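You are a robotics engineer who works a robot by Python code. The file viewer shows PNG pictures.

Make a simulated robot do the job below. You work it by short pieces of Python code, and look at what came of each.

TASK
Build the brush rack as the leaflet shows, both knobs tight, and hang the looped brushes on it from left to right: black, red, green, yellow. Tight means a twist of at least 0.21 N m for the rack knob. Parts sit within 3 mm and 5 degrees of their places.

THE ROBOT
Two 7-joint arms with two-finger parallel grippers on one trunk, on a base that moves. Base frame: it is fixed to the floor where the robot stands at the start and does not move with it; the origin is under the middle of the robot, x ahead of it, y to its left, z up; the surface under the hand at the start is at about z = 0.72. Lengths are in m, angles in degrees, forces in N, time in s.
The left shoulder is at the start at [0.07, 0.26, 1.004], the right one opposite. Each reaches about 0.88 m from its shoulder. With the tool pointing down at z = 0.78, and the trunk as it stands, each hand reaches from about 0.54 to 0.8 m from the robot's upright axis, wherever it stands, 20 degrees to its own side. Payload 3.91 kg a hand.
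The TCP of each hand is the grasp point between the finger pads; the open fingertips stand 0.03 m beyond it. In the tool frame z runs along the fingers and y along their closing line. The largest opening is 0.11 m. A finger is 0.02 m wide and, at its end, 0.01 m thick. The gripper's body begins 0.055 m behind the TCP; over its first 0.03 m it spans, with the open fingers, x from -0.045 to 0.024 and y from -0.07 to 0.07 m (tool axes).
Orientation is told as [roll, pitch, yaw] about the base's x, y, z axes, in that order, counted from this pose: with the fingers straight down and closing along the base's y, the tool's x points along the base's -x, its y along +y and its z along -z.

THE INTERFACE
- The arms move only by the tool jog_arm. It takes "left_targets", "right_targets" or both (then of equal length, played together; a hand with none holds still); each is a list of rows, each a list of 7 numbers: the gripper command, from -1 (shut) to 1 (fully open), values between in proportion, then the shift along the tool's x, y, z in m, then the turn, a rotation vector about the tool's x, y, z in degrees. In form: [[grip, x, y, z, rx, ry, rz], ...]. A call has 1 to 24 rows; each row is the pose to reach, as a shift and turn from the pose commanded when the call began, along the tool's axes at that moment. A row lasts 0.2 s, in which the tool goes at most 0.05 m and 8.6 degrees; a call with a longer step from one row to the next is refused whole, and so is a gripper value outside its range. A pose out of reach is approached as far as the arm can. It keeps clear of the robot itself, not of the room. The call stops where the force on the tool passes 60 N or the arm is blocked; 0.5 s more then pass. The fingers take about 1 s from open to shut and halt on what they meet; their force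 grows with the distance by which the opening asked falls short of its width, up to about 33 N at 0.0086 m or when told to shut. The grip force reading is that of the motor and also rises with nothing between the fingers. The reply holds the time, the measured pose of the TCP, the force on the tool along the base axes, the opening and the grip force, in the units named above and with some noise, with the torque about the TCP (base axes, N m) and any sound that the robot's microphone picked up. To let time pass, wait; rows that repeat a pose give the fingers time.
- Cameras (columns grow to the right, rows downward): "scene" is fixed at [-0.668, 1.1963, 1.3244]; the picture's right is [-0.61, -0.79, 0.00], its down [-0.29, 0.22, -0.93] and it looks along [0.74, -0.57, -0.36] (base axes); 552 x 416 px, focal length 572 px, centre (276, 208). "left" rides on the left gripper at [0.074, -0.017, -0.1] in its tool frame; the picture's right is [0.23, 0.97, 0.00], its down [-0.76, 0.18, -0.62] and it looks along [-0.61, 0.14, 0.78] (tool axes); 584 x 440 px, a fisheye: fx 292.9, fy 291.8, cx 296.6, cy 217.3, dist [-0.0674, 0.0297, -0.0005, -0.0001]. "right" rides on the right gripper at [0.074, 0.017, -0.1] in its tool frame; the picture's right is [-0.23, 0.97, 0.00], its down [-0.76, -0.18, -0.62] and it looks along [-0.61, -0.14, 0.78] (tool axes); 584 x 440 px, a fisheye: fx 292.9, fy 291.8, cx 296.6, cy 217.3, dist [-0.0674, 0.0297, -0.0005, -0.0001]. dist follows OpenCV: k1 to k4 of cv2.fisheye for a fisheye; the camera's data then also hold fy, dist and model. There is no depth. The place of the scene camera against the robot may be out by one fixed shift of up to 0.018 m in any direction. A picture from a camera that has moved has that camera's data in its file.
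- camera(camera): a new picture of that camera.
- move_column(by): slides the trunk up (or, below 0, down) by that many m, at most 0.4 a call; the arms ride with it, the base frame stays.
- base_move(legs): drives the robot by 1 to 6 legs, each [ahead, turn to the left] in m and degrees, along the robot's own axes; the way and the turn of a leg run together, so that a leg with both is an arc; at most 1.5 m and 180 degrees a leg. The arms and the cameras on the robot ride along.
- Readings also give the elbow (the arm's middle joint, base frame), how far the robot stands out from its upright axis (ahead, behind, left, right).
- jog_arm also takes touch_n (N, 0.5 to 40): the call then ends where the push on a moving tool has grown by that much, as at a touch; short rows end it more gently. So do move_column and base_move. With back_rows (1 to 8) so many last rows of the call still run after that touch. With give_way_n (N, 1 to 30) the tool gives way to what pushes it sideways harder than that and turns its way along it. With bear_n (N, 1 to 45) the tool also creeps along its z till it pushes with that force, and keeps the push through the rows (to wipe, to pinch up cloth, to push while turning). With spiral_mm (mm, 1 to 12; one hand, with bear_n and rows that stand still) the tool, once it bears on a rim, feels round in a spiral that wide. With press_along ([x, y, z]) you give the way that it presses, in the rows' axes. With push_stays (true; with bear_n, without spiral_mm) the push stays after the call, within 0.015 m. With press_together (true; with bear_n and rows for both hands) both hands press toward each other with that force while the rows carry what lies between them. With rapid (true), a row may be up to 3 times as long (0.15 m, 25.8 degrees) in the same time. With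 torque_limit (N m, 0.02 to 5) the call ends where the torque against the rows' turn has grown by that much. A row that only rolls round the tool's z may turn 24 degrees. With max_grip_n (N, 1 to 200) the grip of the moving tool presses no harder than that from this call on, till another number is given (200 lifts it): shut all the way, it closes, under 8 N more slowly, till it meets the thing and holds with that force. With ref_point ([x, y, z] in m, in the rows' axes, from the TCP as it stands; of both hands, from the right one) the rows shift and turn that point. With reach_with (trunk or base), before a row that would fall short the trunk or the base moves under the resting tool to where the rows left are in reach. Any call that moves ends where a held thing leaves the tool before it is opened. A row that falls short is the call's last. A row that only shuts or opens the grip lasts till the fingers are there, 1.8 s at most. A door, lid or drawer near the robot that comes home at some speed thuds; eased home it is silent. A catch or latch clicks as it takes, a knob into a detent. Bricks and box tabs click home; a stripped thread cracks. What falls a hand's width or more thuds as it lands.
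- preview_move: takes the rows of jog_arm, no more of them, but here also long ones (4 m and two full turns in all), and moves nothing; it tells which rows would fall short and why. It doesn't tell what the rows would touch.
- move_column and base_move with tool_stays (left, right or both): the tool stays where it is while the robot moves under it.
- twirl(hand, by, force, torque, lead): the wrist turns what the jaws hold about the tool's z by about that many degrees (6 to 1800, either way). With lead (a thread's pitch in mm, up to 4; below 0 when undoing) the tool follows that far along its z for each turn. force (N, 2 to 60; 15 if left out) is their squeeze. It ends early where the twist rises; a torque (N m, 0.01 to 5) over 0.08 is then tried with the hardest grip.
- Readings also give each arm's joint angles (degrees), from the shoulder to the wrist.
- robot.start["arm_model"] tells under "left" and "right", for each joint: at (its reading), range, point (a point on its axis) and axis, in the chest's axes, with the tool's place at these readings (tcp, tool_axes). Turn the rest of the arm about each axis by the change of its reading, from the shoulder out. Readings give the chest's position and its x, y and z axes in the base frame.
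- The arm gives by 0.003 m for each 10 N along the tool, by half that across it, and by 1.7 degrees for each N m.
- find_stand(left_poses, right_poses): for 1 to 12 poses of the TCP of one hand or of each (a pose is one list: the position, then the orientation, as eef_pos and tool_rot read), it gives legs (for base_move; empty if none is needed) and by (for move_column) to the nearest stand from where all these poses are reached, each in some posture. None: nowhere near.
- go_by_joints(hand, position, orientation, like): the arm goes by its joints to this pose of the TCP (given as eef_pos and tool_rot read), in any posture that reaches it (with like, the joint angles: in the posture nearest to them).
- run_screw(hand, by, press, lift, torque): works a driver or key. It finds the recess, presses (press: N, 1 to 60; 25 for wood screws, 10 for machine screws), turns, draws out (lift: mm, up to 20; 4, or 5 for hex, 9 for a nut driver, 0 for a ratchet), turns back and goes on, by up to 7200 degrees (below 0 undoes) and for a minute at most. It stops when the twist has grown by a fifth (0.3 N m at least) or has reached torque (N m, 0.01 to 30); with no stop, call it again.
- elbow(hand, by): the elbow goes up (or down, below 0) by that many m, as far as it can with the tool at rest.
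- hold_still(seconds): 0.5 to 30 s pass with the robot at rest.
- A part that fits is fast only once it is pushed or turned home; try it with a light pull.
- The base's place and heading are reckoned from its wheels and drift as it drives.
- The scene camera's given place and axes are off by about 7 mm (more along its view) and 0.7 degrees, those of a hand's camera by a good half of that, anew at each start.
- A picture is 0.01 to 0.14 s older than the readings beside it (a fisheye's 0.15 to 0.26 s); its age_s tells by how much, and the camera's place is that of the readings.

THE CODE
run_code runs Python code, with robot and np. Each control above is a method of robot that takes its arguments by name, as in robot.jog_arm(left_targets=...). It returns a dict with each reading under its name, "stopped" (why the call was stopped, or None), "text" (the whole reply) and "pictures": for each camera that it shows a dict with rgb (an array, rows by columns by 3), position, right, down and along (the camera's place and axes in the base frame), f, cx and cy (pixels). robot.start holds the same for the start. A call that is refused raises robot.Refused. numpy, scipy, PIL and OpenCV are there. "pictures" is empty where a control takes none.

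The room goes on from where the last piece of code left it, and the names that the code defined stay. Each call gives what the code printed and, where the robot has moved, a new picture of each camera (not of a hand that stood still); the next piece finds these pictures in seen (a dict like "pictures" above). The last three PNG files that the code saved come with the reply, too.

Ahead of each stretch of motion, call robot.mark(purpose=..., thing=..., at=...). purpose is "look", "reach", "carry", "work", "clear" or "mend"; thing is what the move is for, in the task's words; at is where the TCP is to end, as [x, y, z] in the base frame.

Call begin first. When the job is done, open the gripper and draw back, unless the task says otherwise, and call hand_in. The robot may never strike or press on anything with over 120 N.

Request:
begin()

```text
The code runs in /workdir/runs/start0.
clock: 0.0
left_eef_pos: [0.4304, 0.4648, 0.9863]
left_tool_rot: [0.0, 0.0, 0.0]
left_contact_force: [-0.2, -0.2, 0.7]
left_wrist_torque: [0.01, 0.0, 0.03]
left_finger_gap: 0.11
left_grasp_force: 0.0
left_joint angles: [157.9, 48.4, -146.6, 104.4, -83.6, 37.8, 126.8]
left_elbow: [0.1931, 0.5328, 1.2414]
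right_eef_pos: [0.3168, 0.0067, 1.0773]
right_tool_rot: [-0.1, 0.0, 0.0]
right_contact_force: [-0.6, -0.8, -0.7]
right_wrist_torque: [-0.01, 0.01, -0.02]
right_finger_gap: 0.1101
right_grasp_force: 0.1
right_joint angles: [141.7, 2.2, -80.5, 104.5, -83.6, 52.4, -159.9]
right_elbow: [0.2998, -0.245, 1.3041]
trunk travel left (down, up): [-0.514, 0.426]
robot x, y, heading: [-0.0008, 0.0006, 0.0]
stands out: [0.484, 0.284, 0.616, 0.323]
chest position: [-0.0009, 0.0002, 1.0043]
chest axes: [[1.0, 0.0, -0.0001], [0.0, 1.0, -0.0002], [0.0001, 0.0002, 1.0]]
at 0 s; pictures: scene, right, left
```

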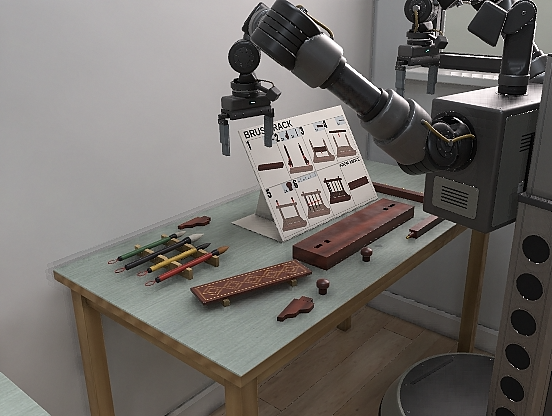

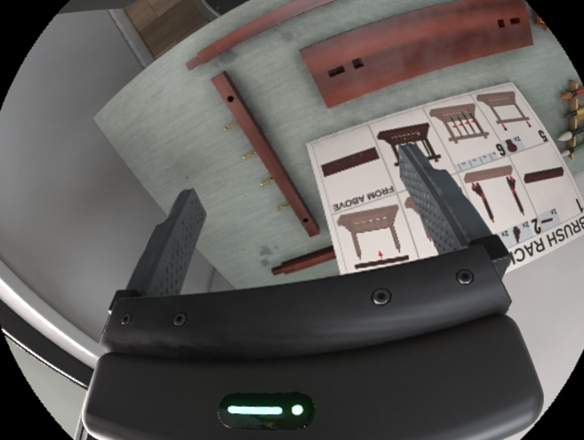

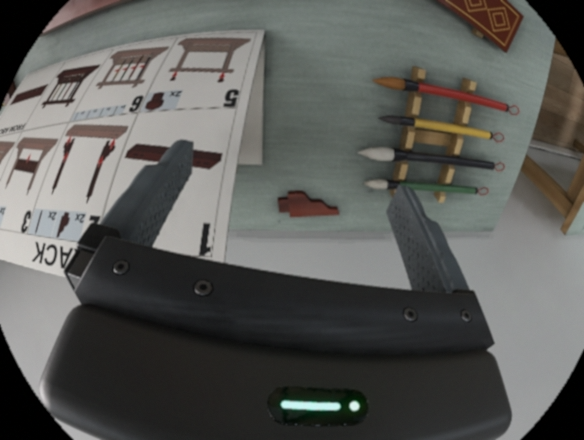

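```python
import cv2, os, pickle
from PIL import Image
print(robot.start.keys())
for k,v in robot.start.items():
    if k not in ('pictures','text'): print(k, v)
P=robot.start['pictures']
for k,v in P.items():
    print(k,{a:(b if a!='rgb' else b.shape) for a,b in v.items()})
def save(name,rgb,box=None,s=3):
    im=Image.fromarray(np.asarray(rgb).astype(np.uint8))
    if box: im=im.crop(box)
    im=im.resize((int(im.width*s),int(im.height*s)),Image.LANCZOS)
    im.save(name)
save('a.png',P['scene']['rgb'],(220,90,400,250),7)
save('b.png',P['scene']['rgb'],(90,170,450,340),4)
save('c.png',np.rot90(P['right']['rgb'],2),None,2.5)
```

```text
dict_keys(['stopped', 'text', 'clock', 'left_eef_pos', 'left_tool_rot', 'left_contact_force', 'left_wrist_torque', 'left_finger_gap', 'left_grasp_force', 'left_joint angles', 'left_elbow', 'right_eef_pos', 'right_tool_rot', 'right_contact_force', 'right_wrist_torque', 'right_finger_gap', 'right_grasp_force', 'right_joint angles', 'right_elbow', 'trunk travel left (down, up)', 'robot x, y, heading', 'stands out', 'chest position', 'chest axes', 'pictures', 'arm_model'])
stopped None
clock 0.0
left_eef_pos [0.4304, 0.4648, 0.9863]
left_tool_rot [0.0, 0.0, 0.0]
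left_contact_force [-0.2, -0.2, 0.7]
left_wrist_torque [0.01, 0.0, 0.03]
left_finger_gap 0.11
left_grasp_force 0.0
left_joint angles [157.9, 48.4, -146.6, 104.4, -83.6, 37.8, 126.8]
left_elbow [0.1931, 0.5328, 1.2414]
right_eef_pos [0.3168, 0.0067, 1.0773]
right_tool_rot [-0.1, 0.0, 0.0]
right_contact_force [-0.6, -0.8, -0.7]
right_wrist_torque [-0.01, 0.01, -0.02]
right_finger_gap 0.1101
right_grasp_force 0.1
right_joint angles [141.7, 2.2, -80.5, 104.5, -83.6, 52.4, -159.9]
right_elbow [0.2998, -0.245, 1.3041]
trunk travel left (down, up) [-0.514, 0.426]
robot x, y, heading [-0.0008, 0.0006, 0.0]
stands out [0.484, 0.284, 0.616, 0.323]
chest position [-0.0009, 0.0002, 1.0043]
chest axes [[1.0, 0.0, -0.0001], [0.0, 1.0, -0.0002], [0.0001, 0.0002, 1.0]]
arm_model {'left': {'at': [157.91, 48.41, -146.57, 104.44, -83.65, 37.78, 126.8], 'range': [[-66.0, 170.0], [-23.0, 147.0], [-147.0, 147.0], [2.0, 144.0], [-84.0, 84.0], [-115.0, 115.0], [-172.0, 172.0]], 'point': [[0.0699, 0.1876, 0.0001], [0.0699, 0.2599, 0.0001], [0.0982, 0.3448, 0.07], [0.1931, 0.5316, 0.235], [0.4019, 0.4258, 0.2337], [0.4304, 0.4638, 0.1724], [0.4304, 0.4638, 0.1174]], 'axis': [[0.0, -1.0, -0.0002], [-0.9266, -0.0001, 0.376], [-0.2496, -0.7478, -0.6152], [0.2758, 0.5541, -0.7854], [-0.4731, -0.6331, -0.6127], [-0.8011, 0.5986, 0.0001], [0.0, -0.0002, 1.0]], 'slides': [False, False, False, False, False, False, False], 'tcp': [0.4304, 0.4639, -0.0176], 'tool_axes': [[-1.0, -0.0006, 0.0], [-0.0006, 1.0, 0.0002], [0.0, 0.0002, -1.0]]}, 'right': {'at': [141.72, 2.2, -80.46, 104.45, -83.65, 52.41, -159.94], 'range': [[-66.0, 170.0], [-23.0, 147.0], [-147.0, 147.0], [2.0, 144.0], [-84.0, 84.0], [-115.0, 115.0], [-172.0, 172.0]], 'point': [[0.0699, -0.188, 0.0], [0.0699, -0.2604, 0.0], [0.1401, -0.2647, 0.0891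], [0.3008, -0.2444, 0.301], [0.2587, -0.0142, 0.3099], [0.3165, 0.0068, 0.2627], [0.3165, 0.0068, 0.2077]], 'axis': [[0.0, -1.0, -0.0002], [0.785, 0.0001, -0.6195], [0.619, -0.0385, 0.7844], [-0.7781, -0.1658, 0.6059], [0.5728, 0.2086, 0.7927], [-0.3423, 0.9396, 0.0001], [0.0004, 0.0003, -1.0]], 'slides': [False, False, False, False, False, False, False], 'tcp': [0.3166, 0.0069, 0.0727], 'tool_axes': [[-1.0, 0.0007, -0.0004], [0.0007, 1.0, 0.0003], [0.0004, 0.0003, -1.0]]}}
scene {'position': array([-0.668 ,  1.1963,  1.3244]), 'right': array([-0.6088, -0.7933,  0.    ]), 'down': array([-0.2854,  0.219 , -0.9331]), 'along': array([ 0.7402, -0.5681, -0.3597]), 'f': 571.5, 'cx': 276.0, 'cy': 208.0, 'age_s': 0.093, 'rgb': (416, 552, 3)}
right {'position': array([0.2415, 0.0238, 1.1774]), 'right': array([2.267e-01, 9.740e-01, 6.000e-04]), 'down': array([ 0.7618, -0.1776,  0.6231]), 'along': array([ 0.6069, -0.1407, -0.7822]), 'f': 292.9, 'cx': 296.6, 'cy': 217.3, 'fy': 291.8, 'dist': array([-0.0674,  0.0297, -0.0005, -0.0001]), 'model': 'fisheye', 'age_s': 0.226, 'rgb': (440, 584, 3)}
left {'position': array([0.358 , 0.447 , 1.0865]), 'right': array([-0.2281,  0.9736, -0.002 ]), 'down': array([0.7613, 0.1797, 0.623 ]), 'along': array([ 0.6069,  0.1406, -0.7823]), 'f': 292.9, 'cx': 296.6, 'cy': 217.3, 'fy': 291.8, 'dist': array([-0.0674,  0.0297, -0.0005, -0.0001]), 'model': 'fisheye', 'age_s': 0.224, 'rgb': (440, 584, 3)}
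at 0 s; pictures: a.png, b.png, c.png
```

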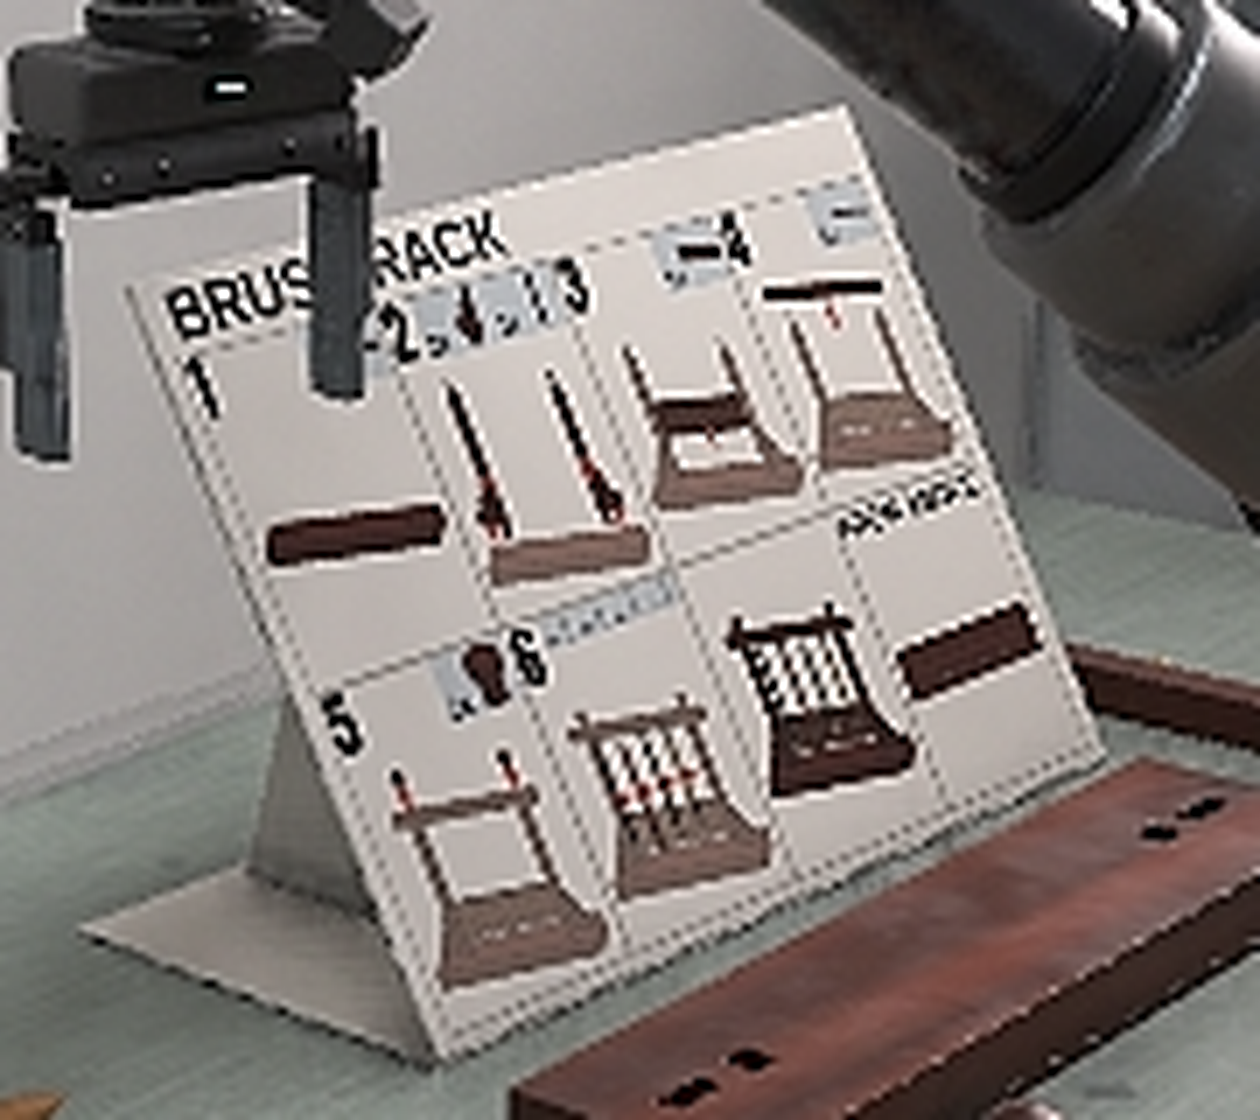

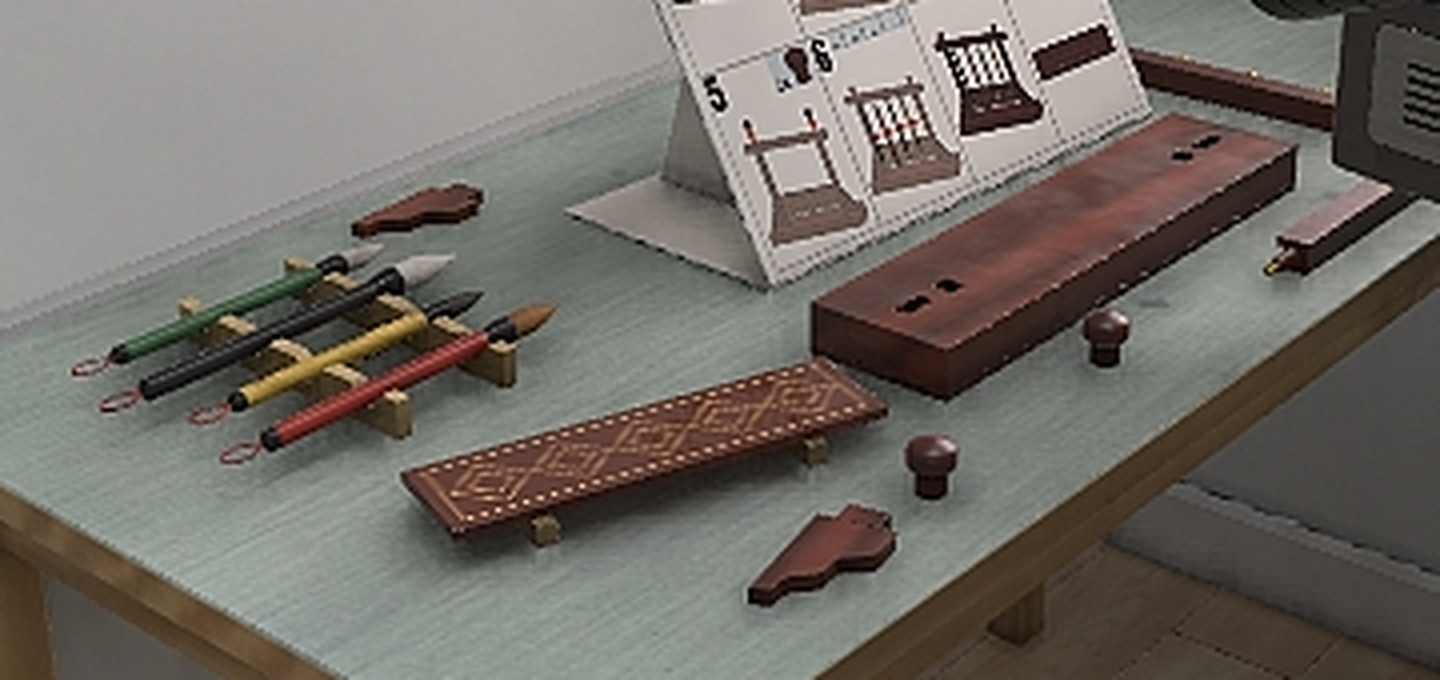

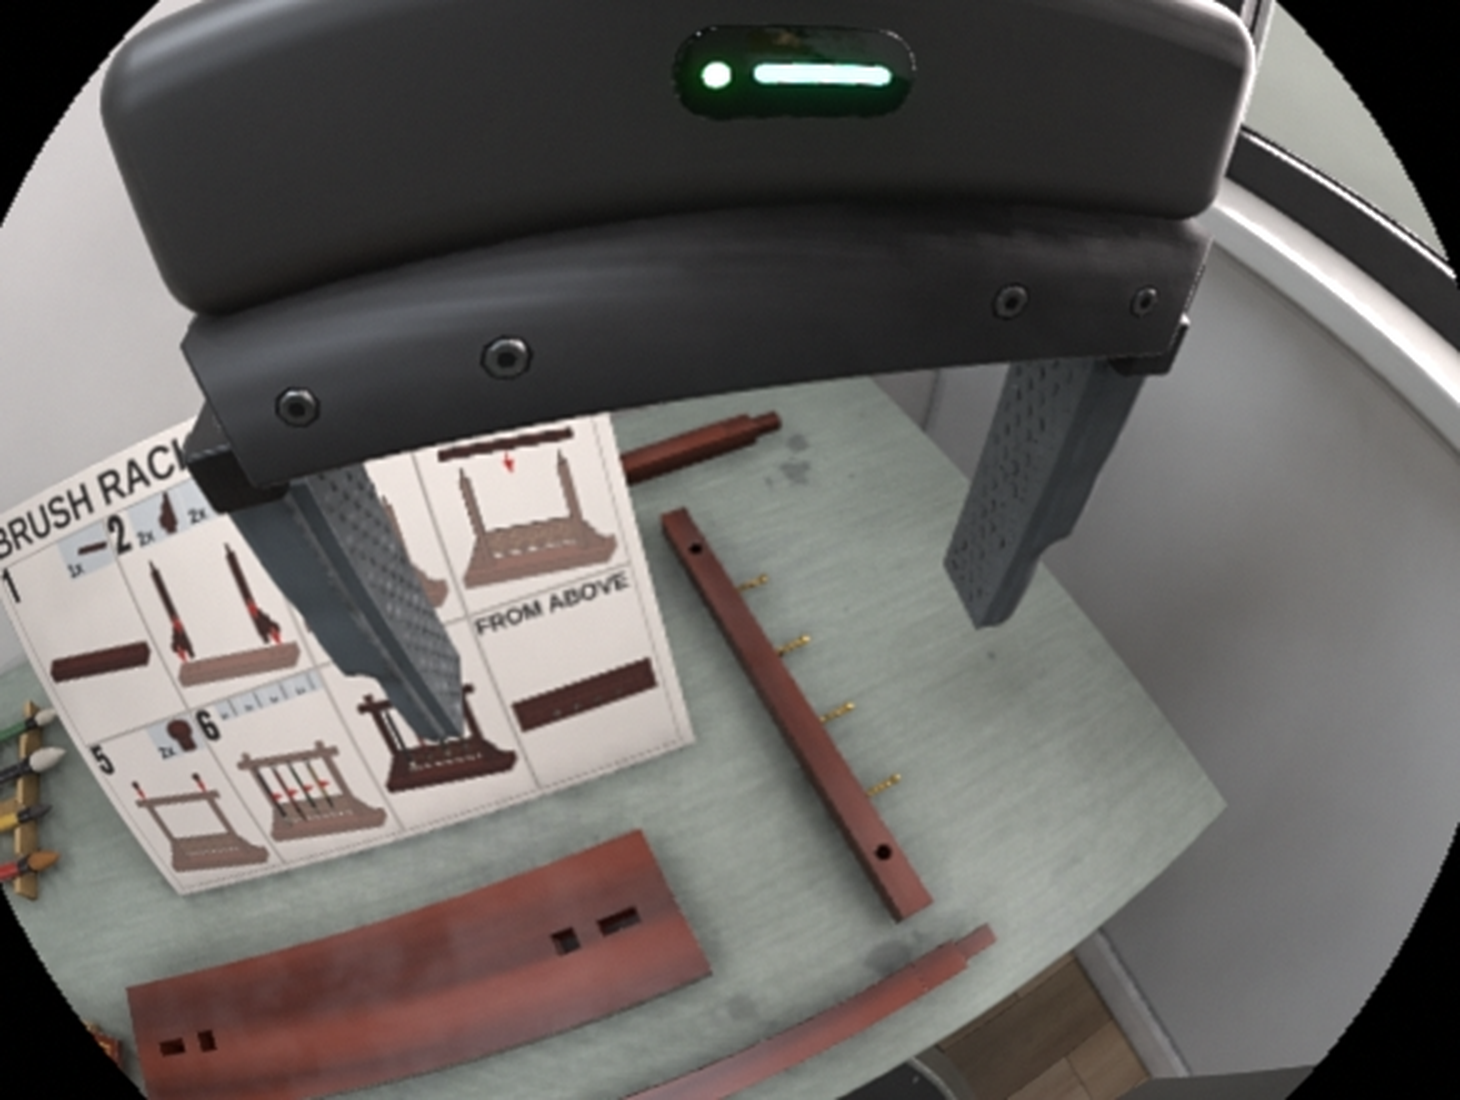

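```python
from scipy.spatial.transform import Rotation as Rot
def grab(cam,n=6):
    ims=[];
    for i in range(n):
        r=robot.camera(camera=cam); p=r['pictures'][cam]; ims.append(p['rgb'].astype(np.float32))
        if i==0: q=dict(p); pos=[];R=[]
        pos.append(p['position']);R.append(np.array([p['right'],p['down'],p['along']]))
    q['rgb']=np.mean(ims,0); q['position']=np.mean(pos,0)
    R=np.mean(R,0); u,s,vt=np.linalg.svd(R); R=u@vt
    q['right'],q['down'],q['along']=R
    q['reading']={k:v for k,v in r.items() if k not in('pictures','text')}
    return q
def proj(c,X):
    X=np.asarray(X,float); d=X-c['position']
    x=d@c['right'];y=d@c['down'];z=d@c['along']
    if c.get('model')=='fisheye':
        r=np.hypot(x,y)+1e-12; th=np.arctan2(r,z); k=c['dist']
        td=th*(1+k[0]*th**2+k[1]*th**4+k[2]*th**6+k[3]*th**8)
        return np.stack([c['cx']+c['f']*td*x/r,c['cy']+c['fy']*td*y/r],-1)
    return np.stack([c['cx']+c['f']*x/z,c['cy']+c['f']*y/z],-1)
def ray(c,uv):
    u,v=uv
    if c.get('model')=='fisheye':
        a=(u-c['cx'])/c['f'];b=(v-c['cy'])/c['fy'];td=np.hypot(a,b)+1e-12;th=td;k=c['dist']
        for i in range(20):
            f=th*(1+k[0]*th**2+k[1]*th**4+k[2]*th**6+k[3]*th**8)-td
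            th-=f/(1+3*k[0]*th**2+5*k[1]*th**4+7*k[2]*th**6+9*k[3]*th**8)
        d=np.array([np.sin(th)*a/td,np.sin(th)*b/td,np.cos(th)])
    else:
        d=np.array([(u-c['cx'])/c['f'],(v-c['cy'])/c['f'],1.]);d/=np.linalg.norm(d)
    return d[0]*c['right']+d[1]*c['down']+d[2]*c['along']
def onz(c,uv,z):
    d=ray(c,uv); return c['position']+d*(z-c['position'][2])/d[2]
def onplane(c,uv,p0,n):
    d=ray(c,uv); n=np.array(n,float); return c['position']+d*((np.array(p0)-c['position'])@n)/(d@n)
def tri(obs):
    A=np.zeros((3,3));b=np.zeros(3)
    for c,uv in obs:
        d=ray(c,uv);M=np.eye(3)-np.outer(d,d);A+=M;b+=M@c['position']
    X=np.linalg.solve(A,b)
    return X,[np.round(proj(c,X)-np.array(uv),1) for c,uv in obs]
def plane_img(c,o,eu,ev,W,H,res):
    # pixel (i,j) -> o+eu*i*res+ev*j*res
    i,j=np.meshgrid(np.arange(W),np.arange(H))
    X=np.array(o)+i[...,None]*res*np.array(eu)+j[...,None]*res*np.array(ev)
    uv=proj(c,X).astype(np.float32)
    return cv2.remap(c['rgb'].astype(np.float32),uv[...,0],uv[...,1],cv2.INTER_CUBIC)
def ortho(c,z,x0,x1,y0,y1,res=0.001,name=None,grid=0.05,gain=1.0):
    # up = +x, left = +y
    W=int(round((y1-y0)/res));H=int(round((x1-x0)/res))
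    im=np.clip(plane_img(c,[x1,y1,z],[0,-1,0],[-1,0,0],W,H,res)*gain,0,255).astype(np.uint8).copy()
    if grid:
        ov=im.copy()
        for x in np.arange(np.ceil(x0/grid)*grid,x1,grid):
            j=int(round((x1-x)/res)); cv2.line(ov,(0,j),(W,j),(0,255,255),1); cv2.putText(im,'%.3f'%x,(2,j-2),0,0.4,(255,255,0),1);cv2.putText(ov,'%.3f'%x,(2,j-2),0,0.4,(255,255,0),1)
        for y in np.arange(np.ceil(y0/grid)*grid,y1,grid):
            i=int(round((y1-y)/res)); cv2.line(ov,(i,0),(i,H),(0,255,255),1); cv2.putText(im,'%.3f'%y,(i+2,12),0,0.4,(255,255,0),1);cv2.putText(ov,'%.3f'%y,(i+2,12),0,0.4,(255,255,0),1)
        im=cv2.addWeighted(im,0.75,ov,0.25,0)
    if name: Image.fromarray(im).save(name)
    return im
def save(name,rgb,box=None,s=3,gain=1.0):
    im=Image.fromarray(np.clip(np.asarray(rgb)*gain,0,255).astype(np.uint8))
    if box: im=im.crop(box)
    im=im.resize((int(im.width*s),int(im.height*s)),Image.BICUBIC)
    im.save(name)
S0=grab('scene',10);L0=grab('left',8);R0=grab('right',8)
ortho(S0,0.72,0.1,0.8,-0.6,0.8,0.001,'a.png')
ortho(L0,0.72,0.1,0.8,-0.6,0.8,0.001,'b.png')
ortho(R0,0.72,0.1,0.8,-0.6,0.8,0.001,'c.png')
```

```text
at 0 s; pictures: a.png, b.png, c.png
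```

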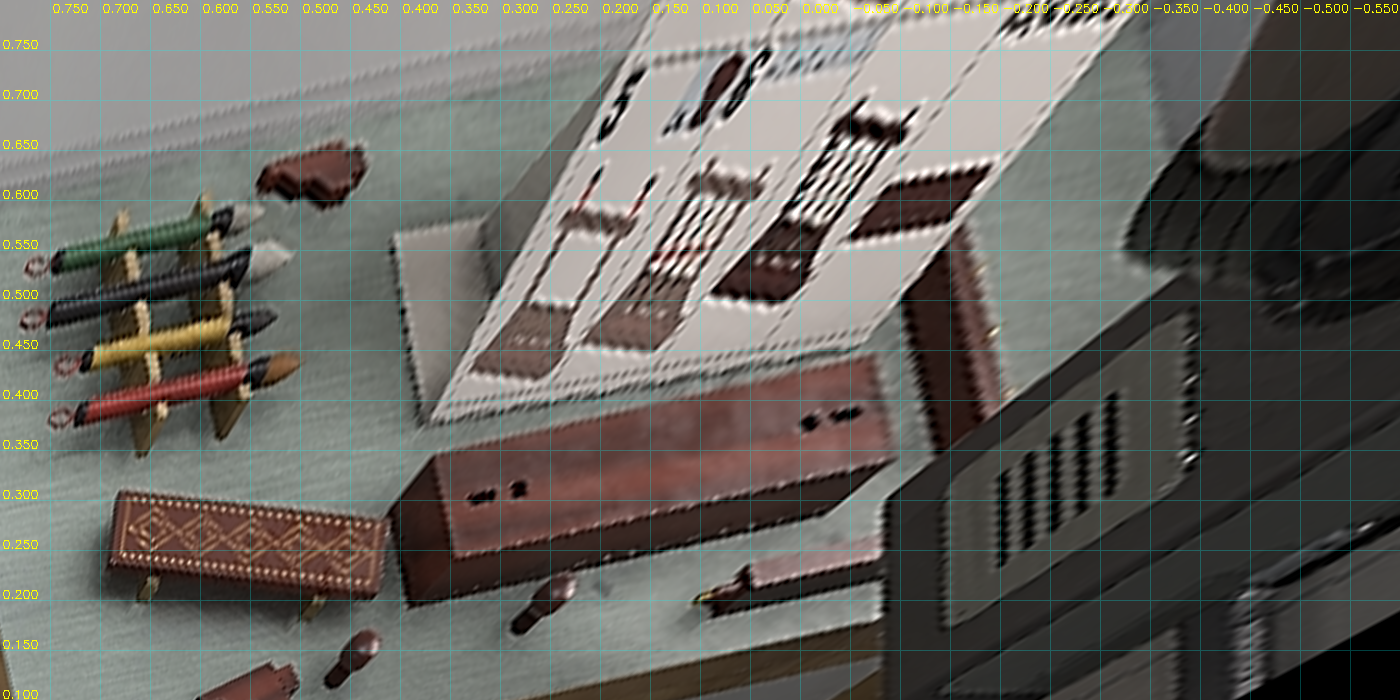

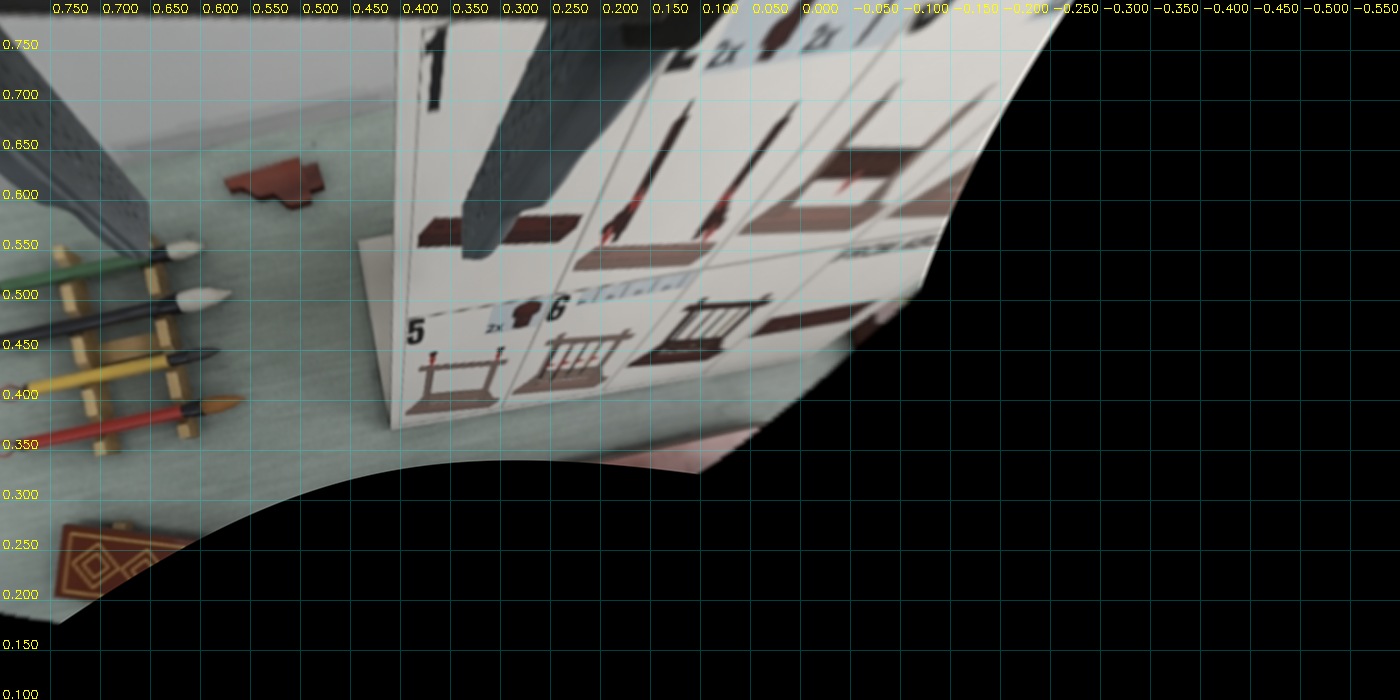

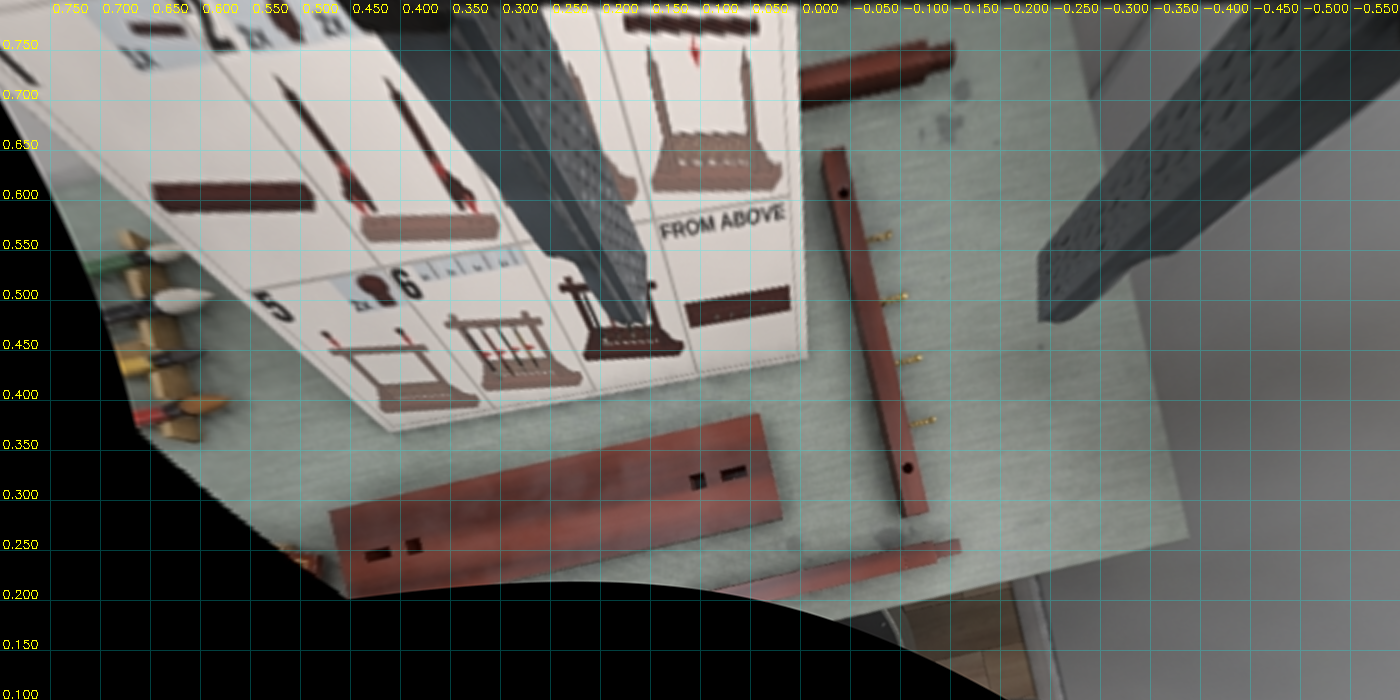

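```python
def o2w(i,j,x1=0.8,y1=0.8,res=0.001,z=0.72): return np.array([x1-j*res,y1-i*res,z])
# leaflet lower left corner
obs=[(S0,proj(S0,o2w(428,424))),(L0,proj(L0,o2w(391,429))),(R0,proj(R0,o2w(389,432)))]
print(tri(obs), tri(obs[1:]))
obs=[(S0,proj(S0,o2w(866,338))),(R0,proj(R0,o2w(808,357)))]
print(tri(obs))
# '5'
obs=[(S0,proj(S0,o2w(622,105))),(L0,proj(L0,o2w(416,332))),(R0,proj(R0,o2w(274,308)))]
print(tri(obs), tri(obs[1:]))
# step-2 left post top
obs=[(L0,proj(L0,o2w(692,100))),(R0,proj(R0,o2w(276,76)))]
print(tri(obs))
obs=[(L0,proj(L0,o2w(798,102))),(R0,proj(R0,o2w(387,78)))]
print(tri(obs))
# base holes
print(tri([(S0,proj(S0,o2w(519,489))),(R0,proj(R0,o2w(414,546)))]))
print(tri([(S0,proj(S0,o2w(811,422))),(R0,proj(R0,o2w(698,481)))]))
print(tri([(L0,proj(L0,o2w(245,401))),(R0,proj(R0,o2w(228,403)))]))
save('a.png',np.rot90(L0['rgb'],2),None,2.5)
save('b.png',S0['rgb'],None,2.7)
```

```text
(array([0.36325783, 0.39969525, 0.73217149]), [array([-5.5,  0. ]), array([-7.6, -6.9]), array([-0.4, -0.7])]) (array([0.36930826, 0.40956262, 0.72130732]), [array([ 0.6, -1.2]), array([-0.1,  0.8])])
(array([ 0.4233601 , -0.01067101,  0.74684138]), [array([-2.7, -1.1]), array([-3.8, -3.7])])
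(array([0.4251862 , 0.39426805, 0.84182943]), [array([-4.7,  0.4]), array([-10.7,  -8.2]), array([ 0.8, -0.1])]) (array([0.43270686, 0.4036086 , 0.83172305]), [array([ 0.7, -1.7]), array([-0.1,  1. ])])
(array([0.50715432, 0.29889895, 0.92609599]), [array([ 0.1, -0.4]), array([0. , 0.3])])
(array([0.51317854, 0.24376093, 0.91899758]), [array([ 0. , -0.2]), array([0. , 0.1])])
(array([0.24844673, 0.34645764, 0.76373062]), [array([-2.1, -1.2]), array([-2.4, -2.8])])
(array([0.30334955, 0.08822274, 0.76919982]), [array([-3.1, -1. ]), array([-4.6, -4.3])])
(array([0.39409461, 0.55060203, 0.73734273]), [array([ 1.2, -2. ]), array([-0.3,  1.3])])
at 0 s; pictures: a.png, b.png
```

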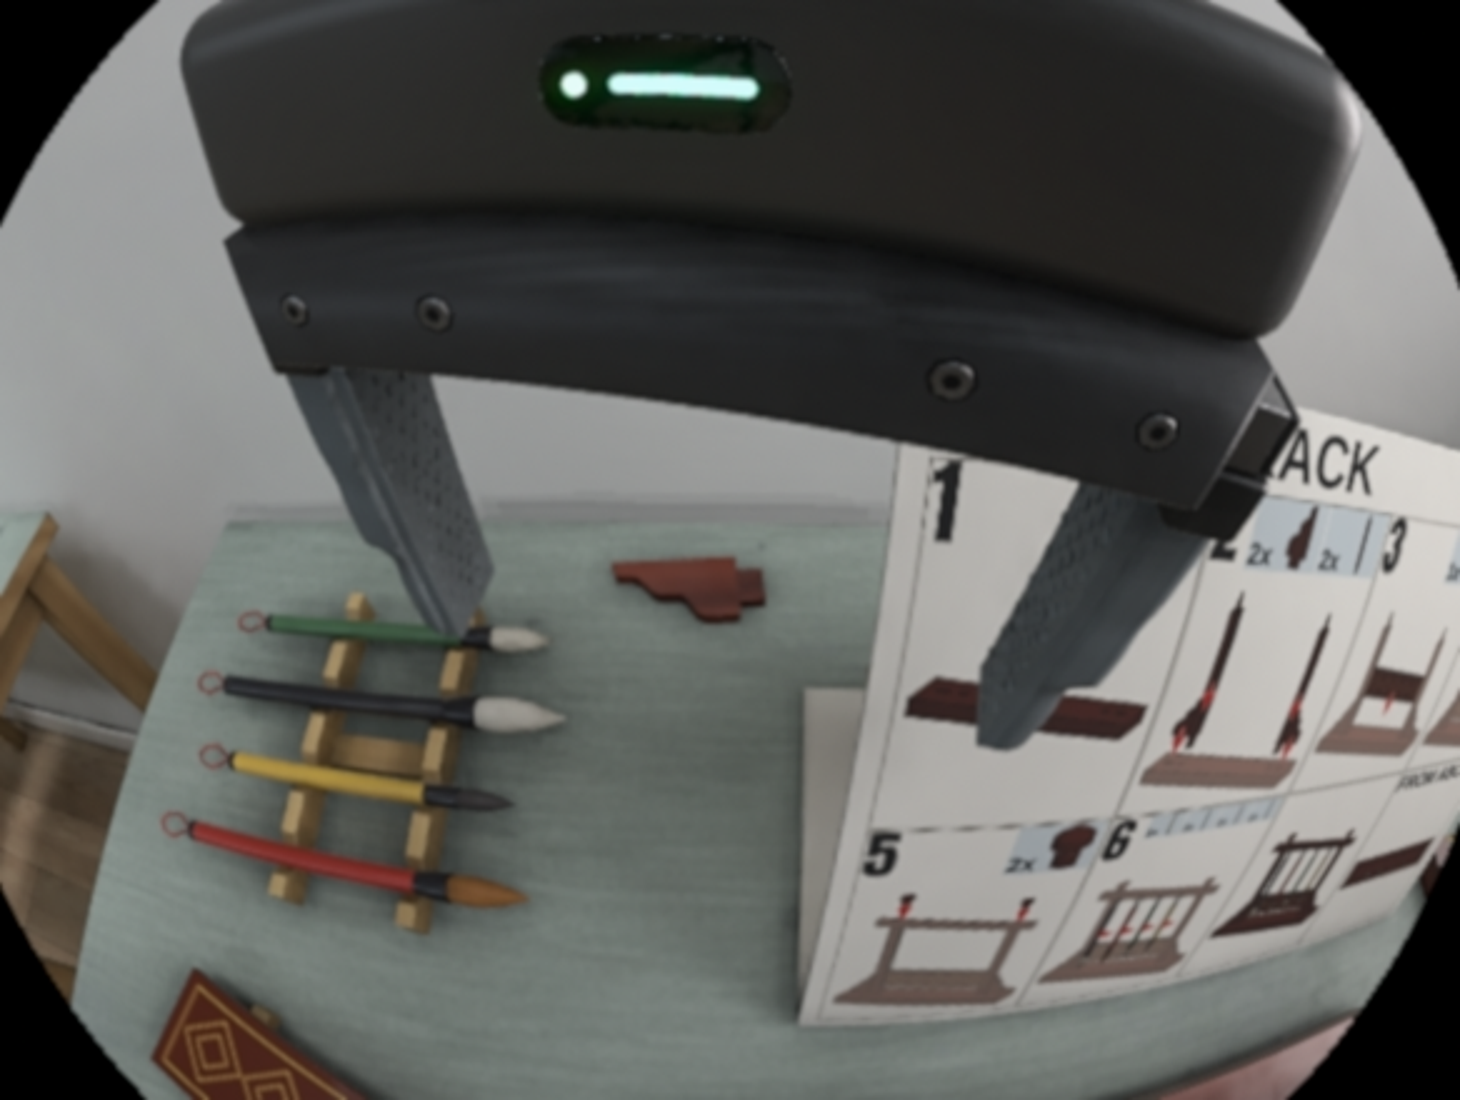

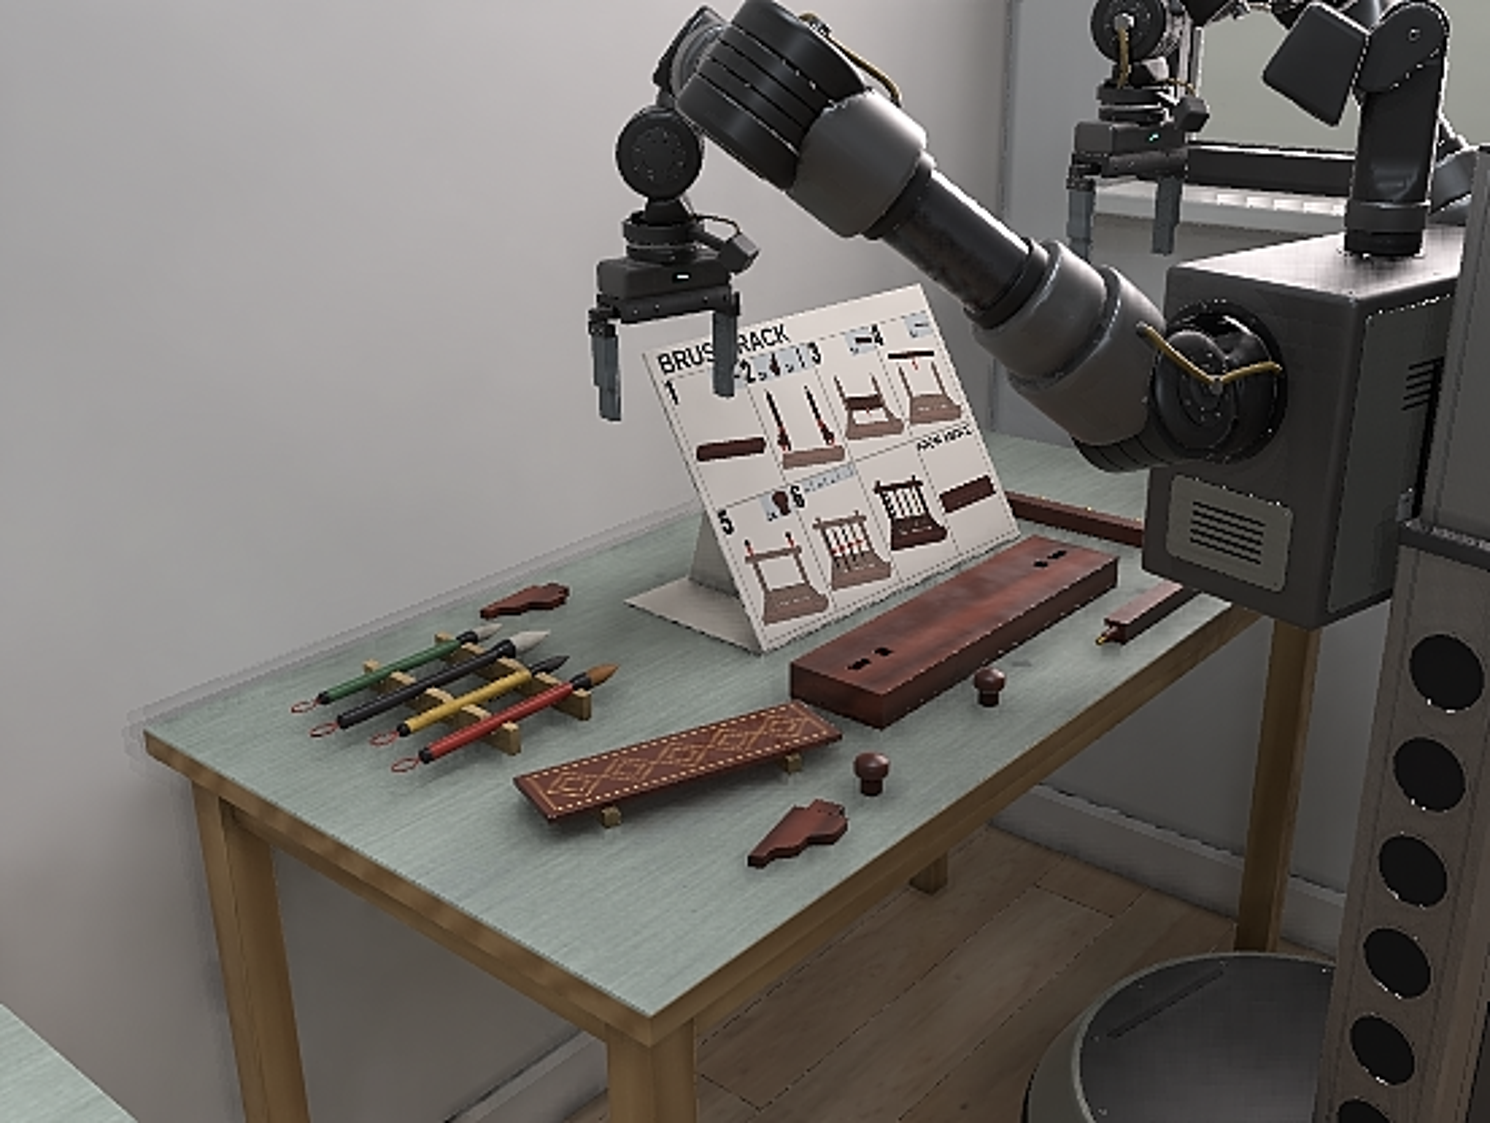

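```python
h=np.array([0.175,-0.985,0]);h/=np.linalg.norm(h);n=np.array([-h[1],h[0],0]);up=n*np.sin(np.radians(29.5))+np.array([0,0,np.cos(np.radians(29.5))])
P0=np.array([0.369,0.4096,0.72])
for nm,c in (('a.png',L0),('b.png',R0)):
    im=plane_img(c,P0+up*0.32-h*0.01,h,-up,1460,1100,0.0003)
    save(nm,im,None,1,gain=1.25)
im=plane_img(S0,P0+up*0.34-h*0.0,h,-up,1560,1150,0.0003); save('c.png',im,None,1,gain=1.2)
```

```text
at 0 s; pictures: a.png, b.png, c.png
```

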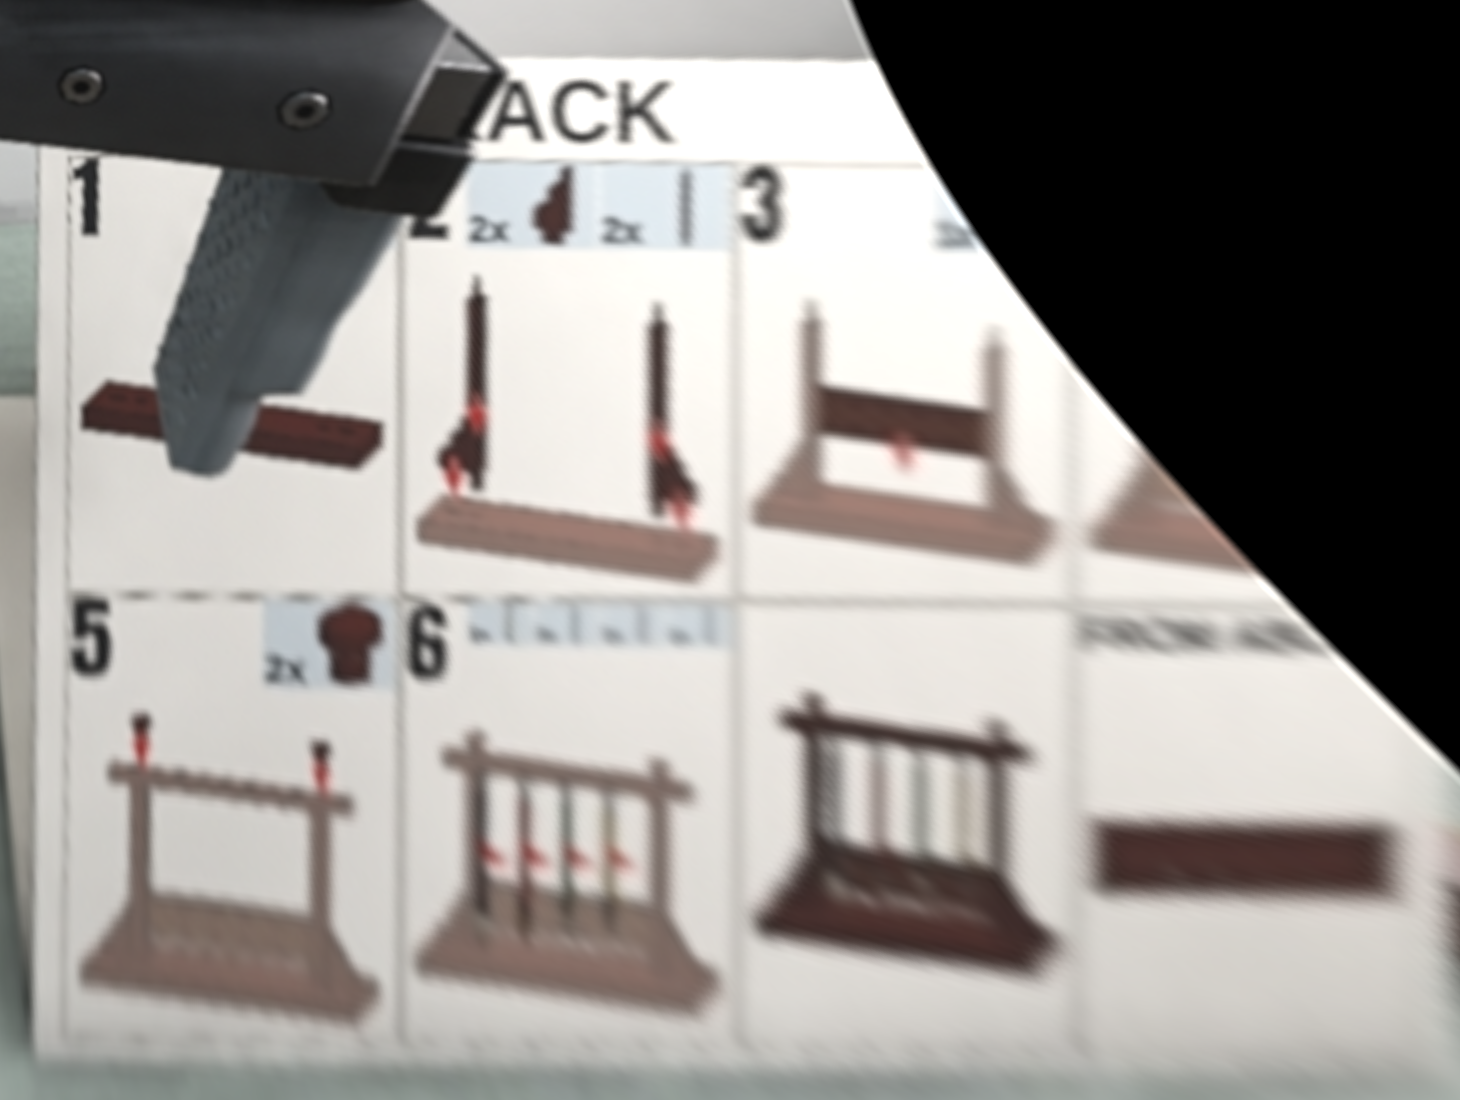

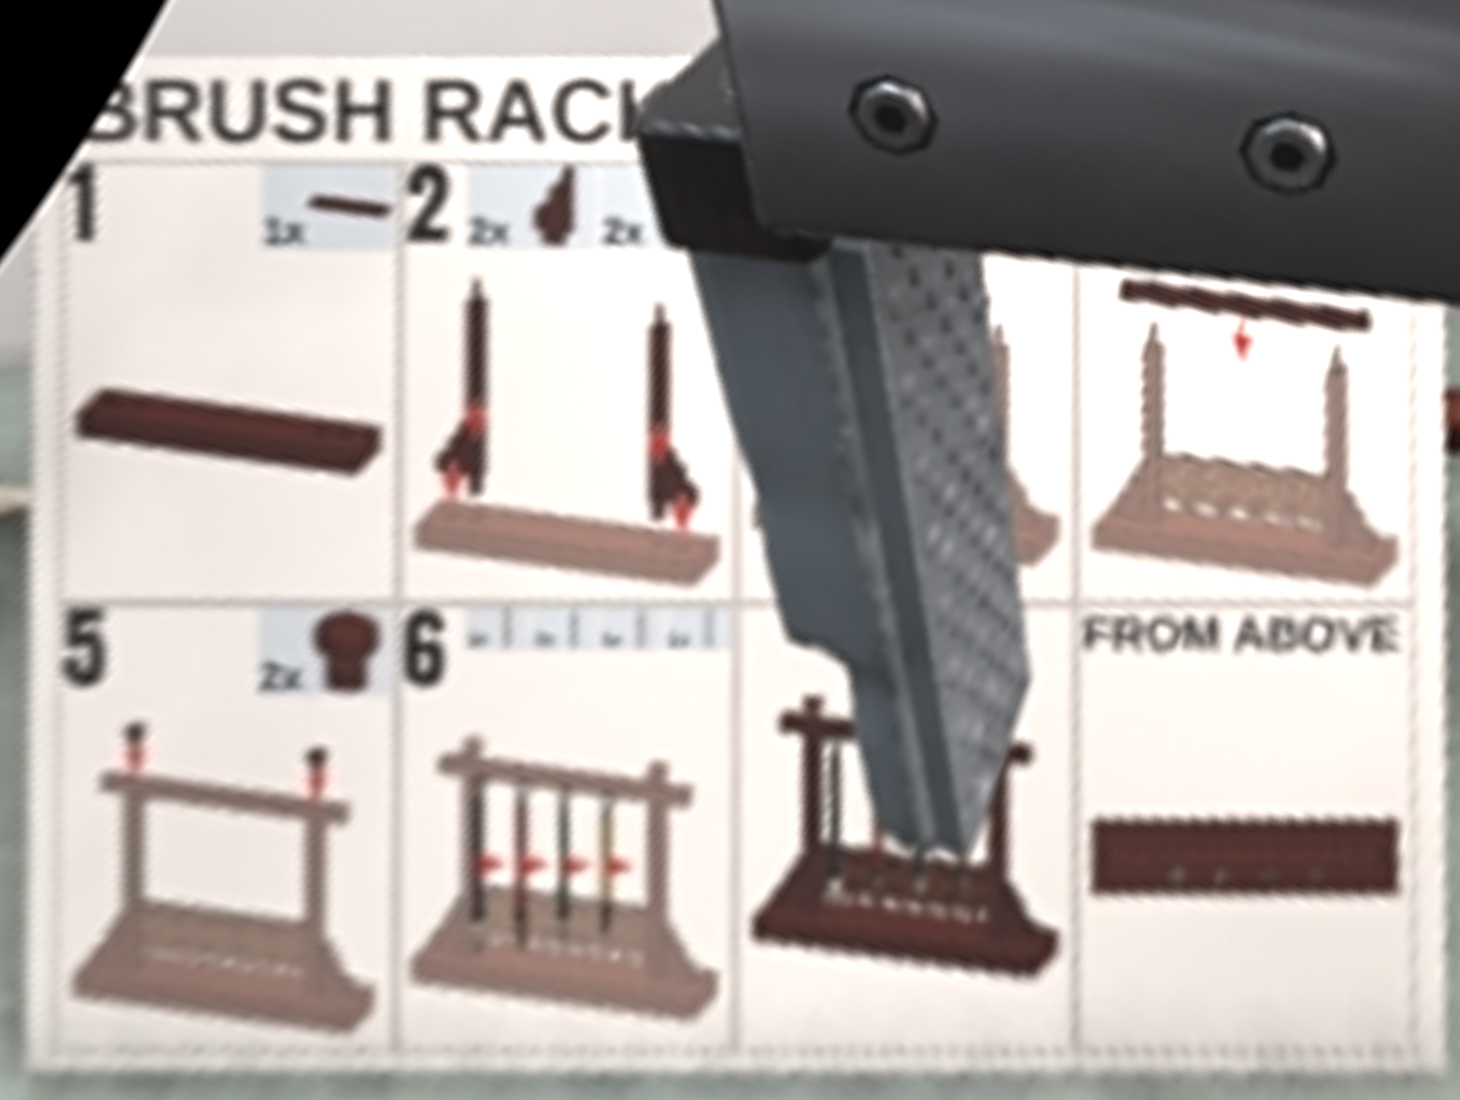

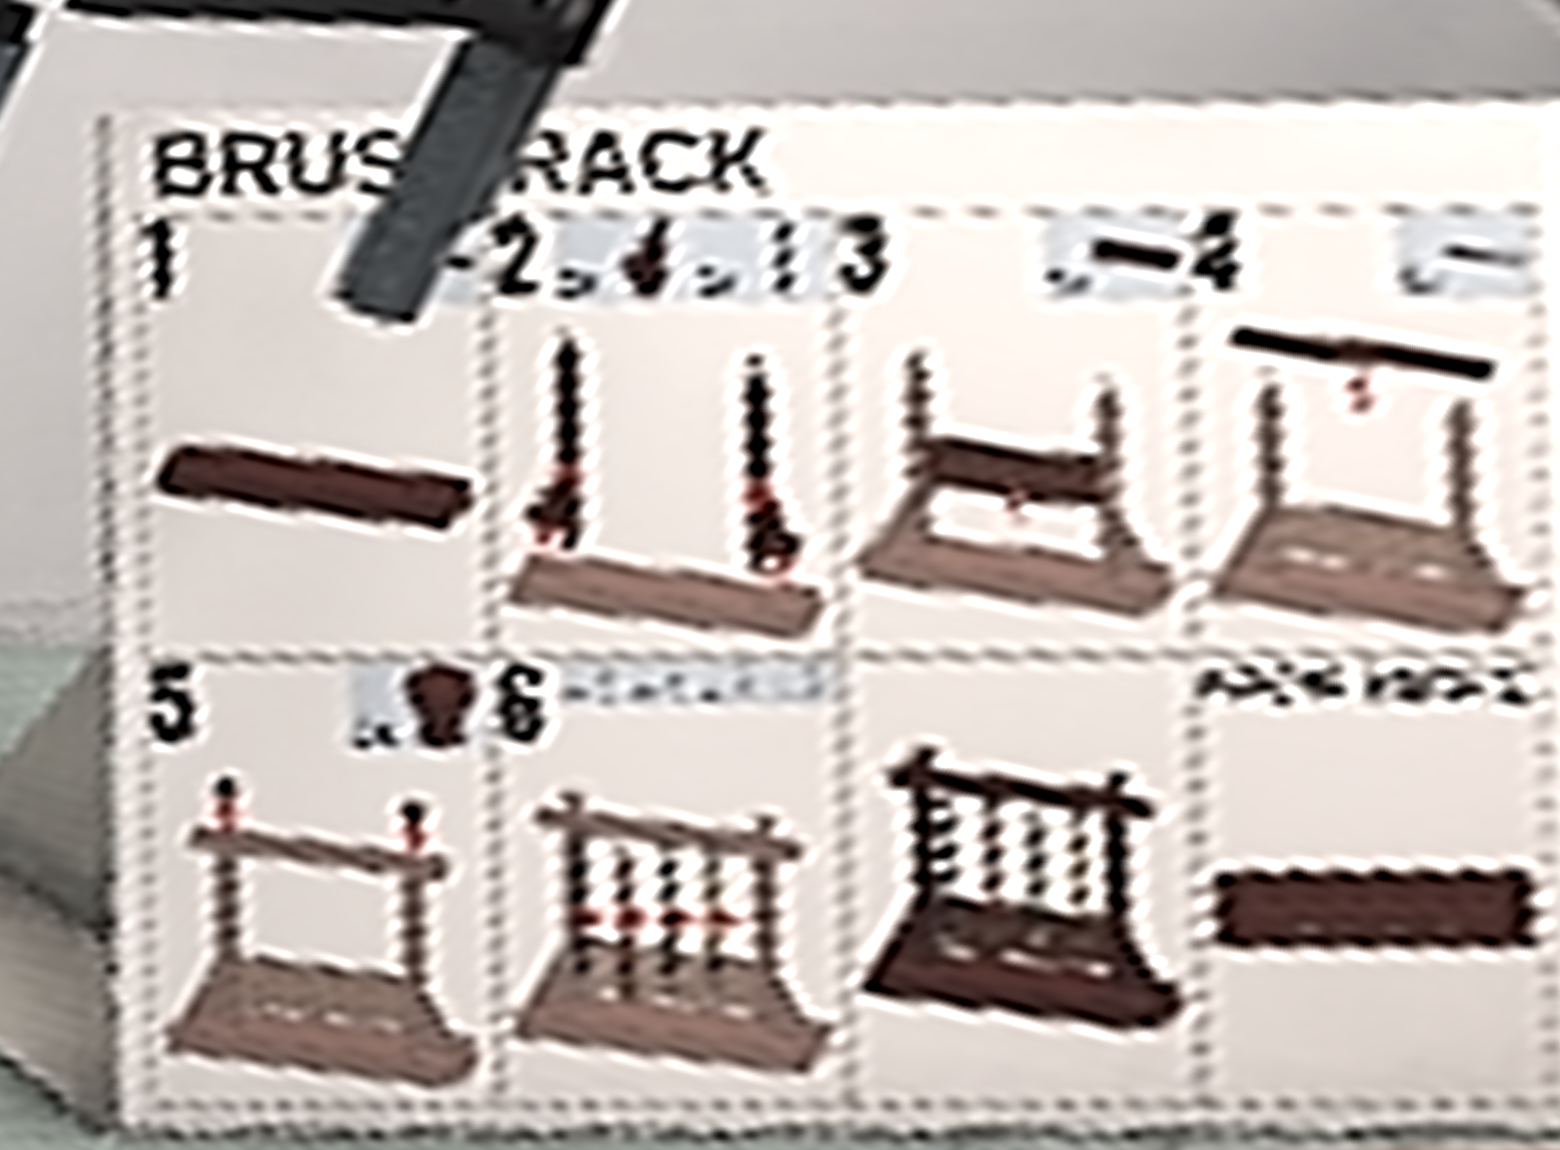

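```python
save('a.png',S0['rgb'],(395,200,455,250),20,gain=1.5)
save('b.png',np.rot90(R0['rgb'],2),(230,145,400,400),5,gain=1.3)
save('c.png',S0['rgb'],(265,240,385,330),11,gain=1.4)
```

```text
at 0 s; pictures: a.png, b.png, c.png
```

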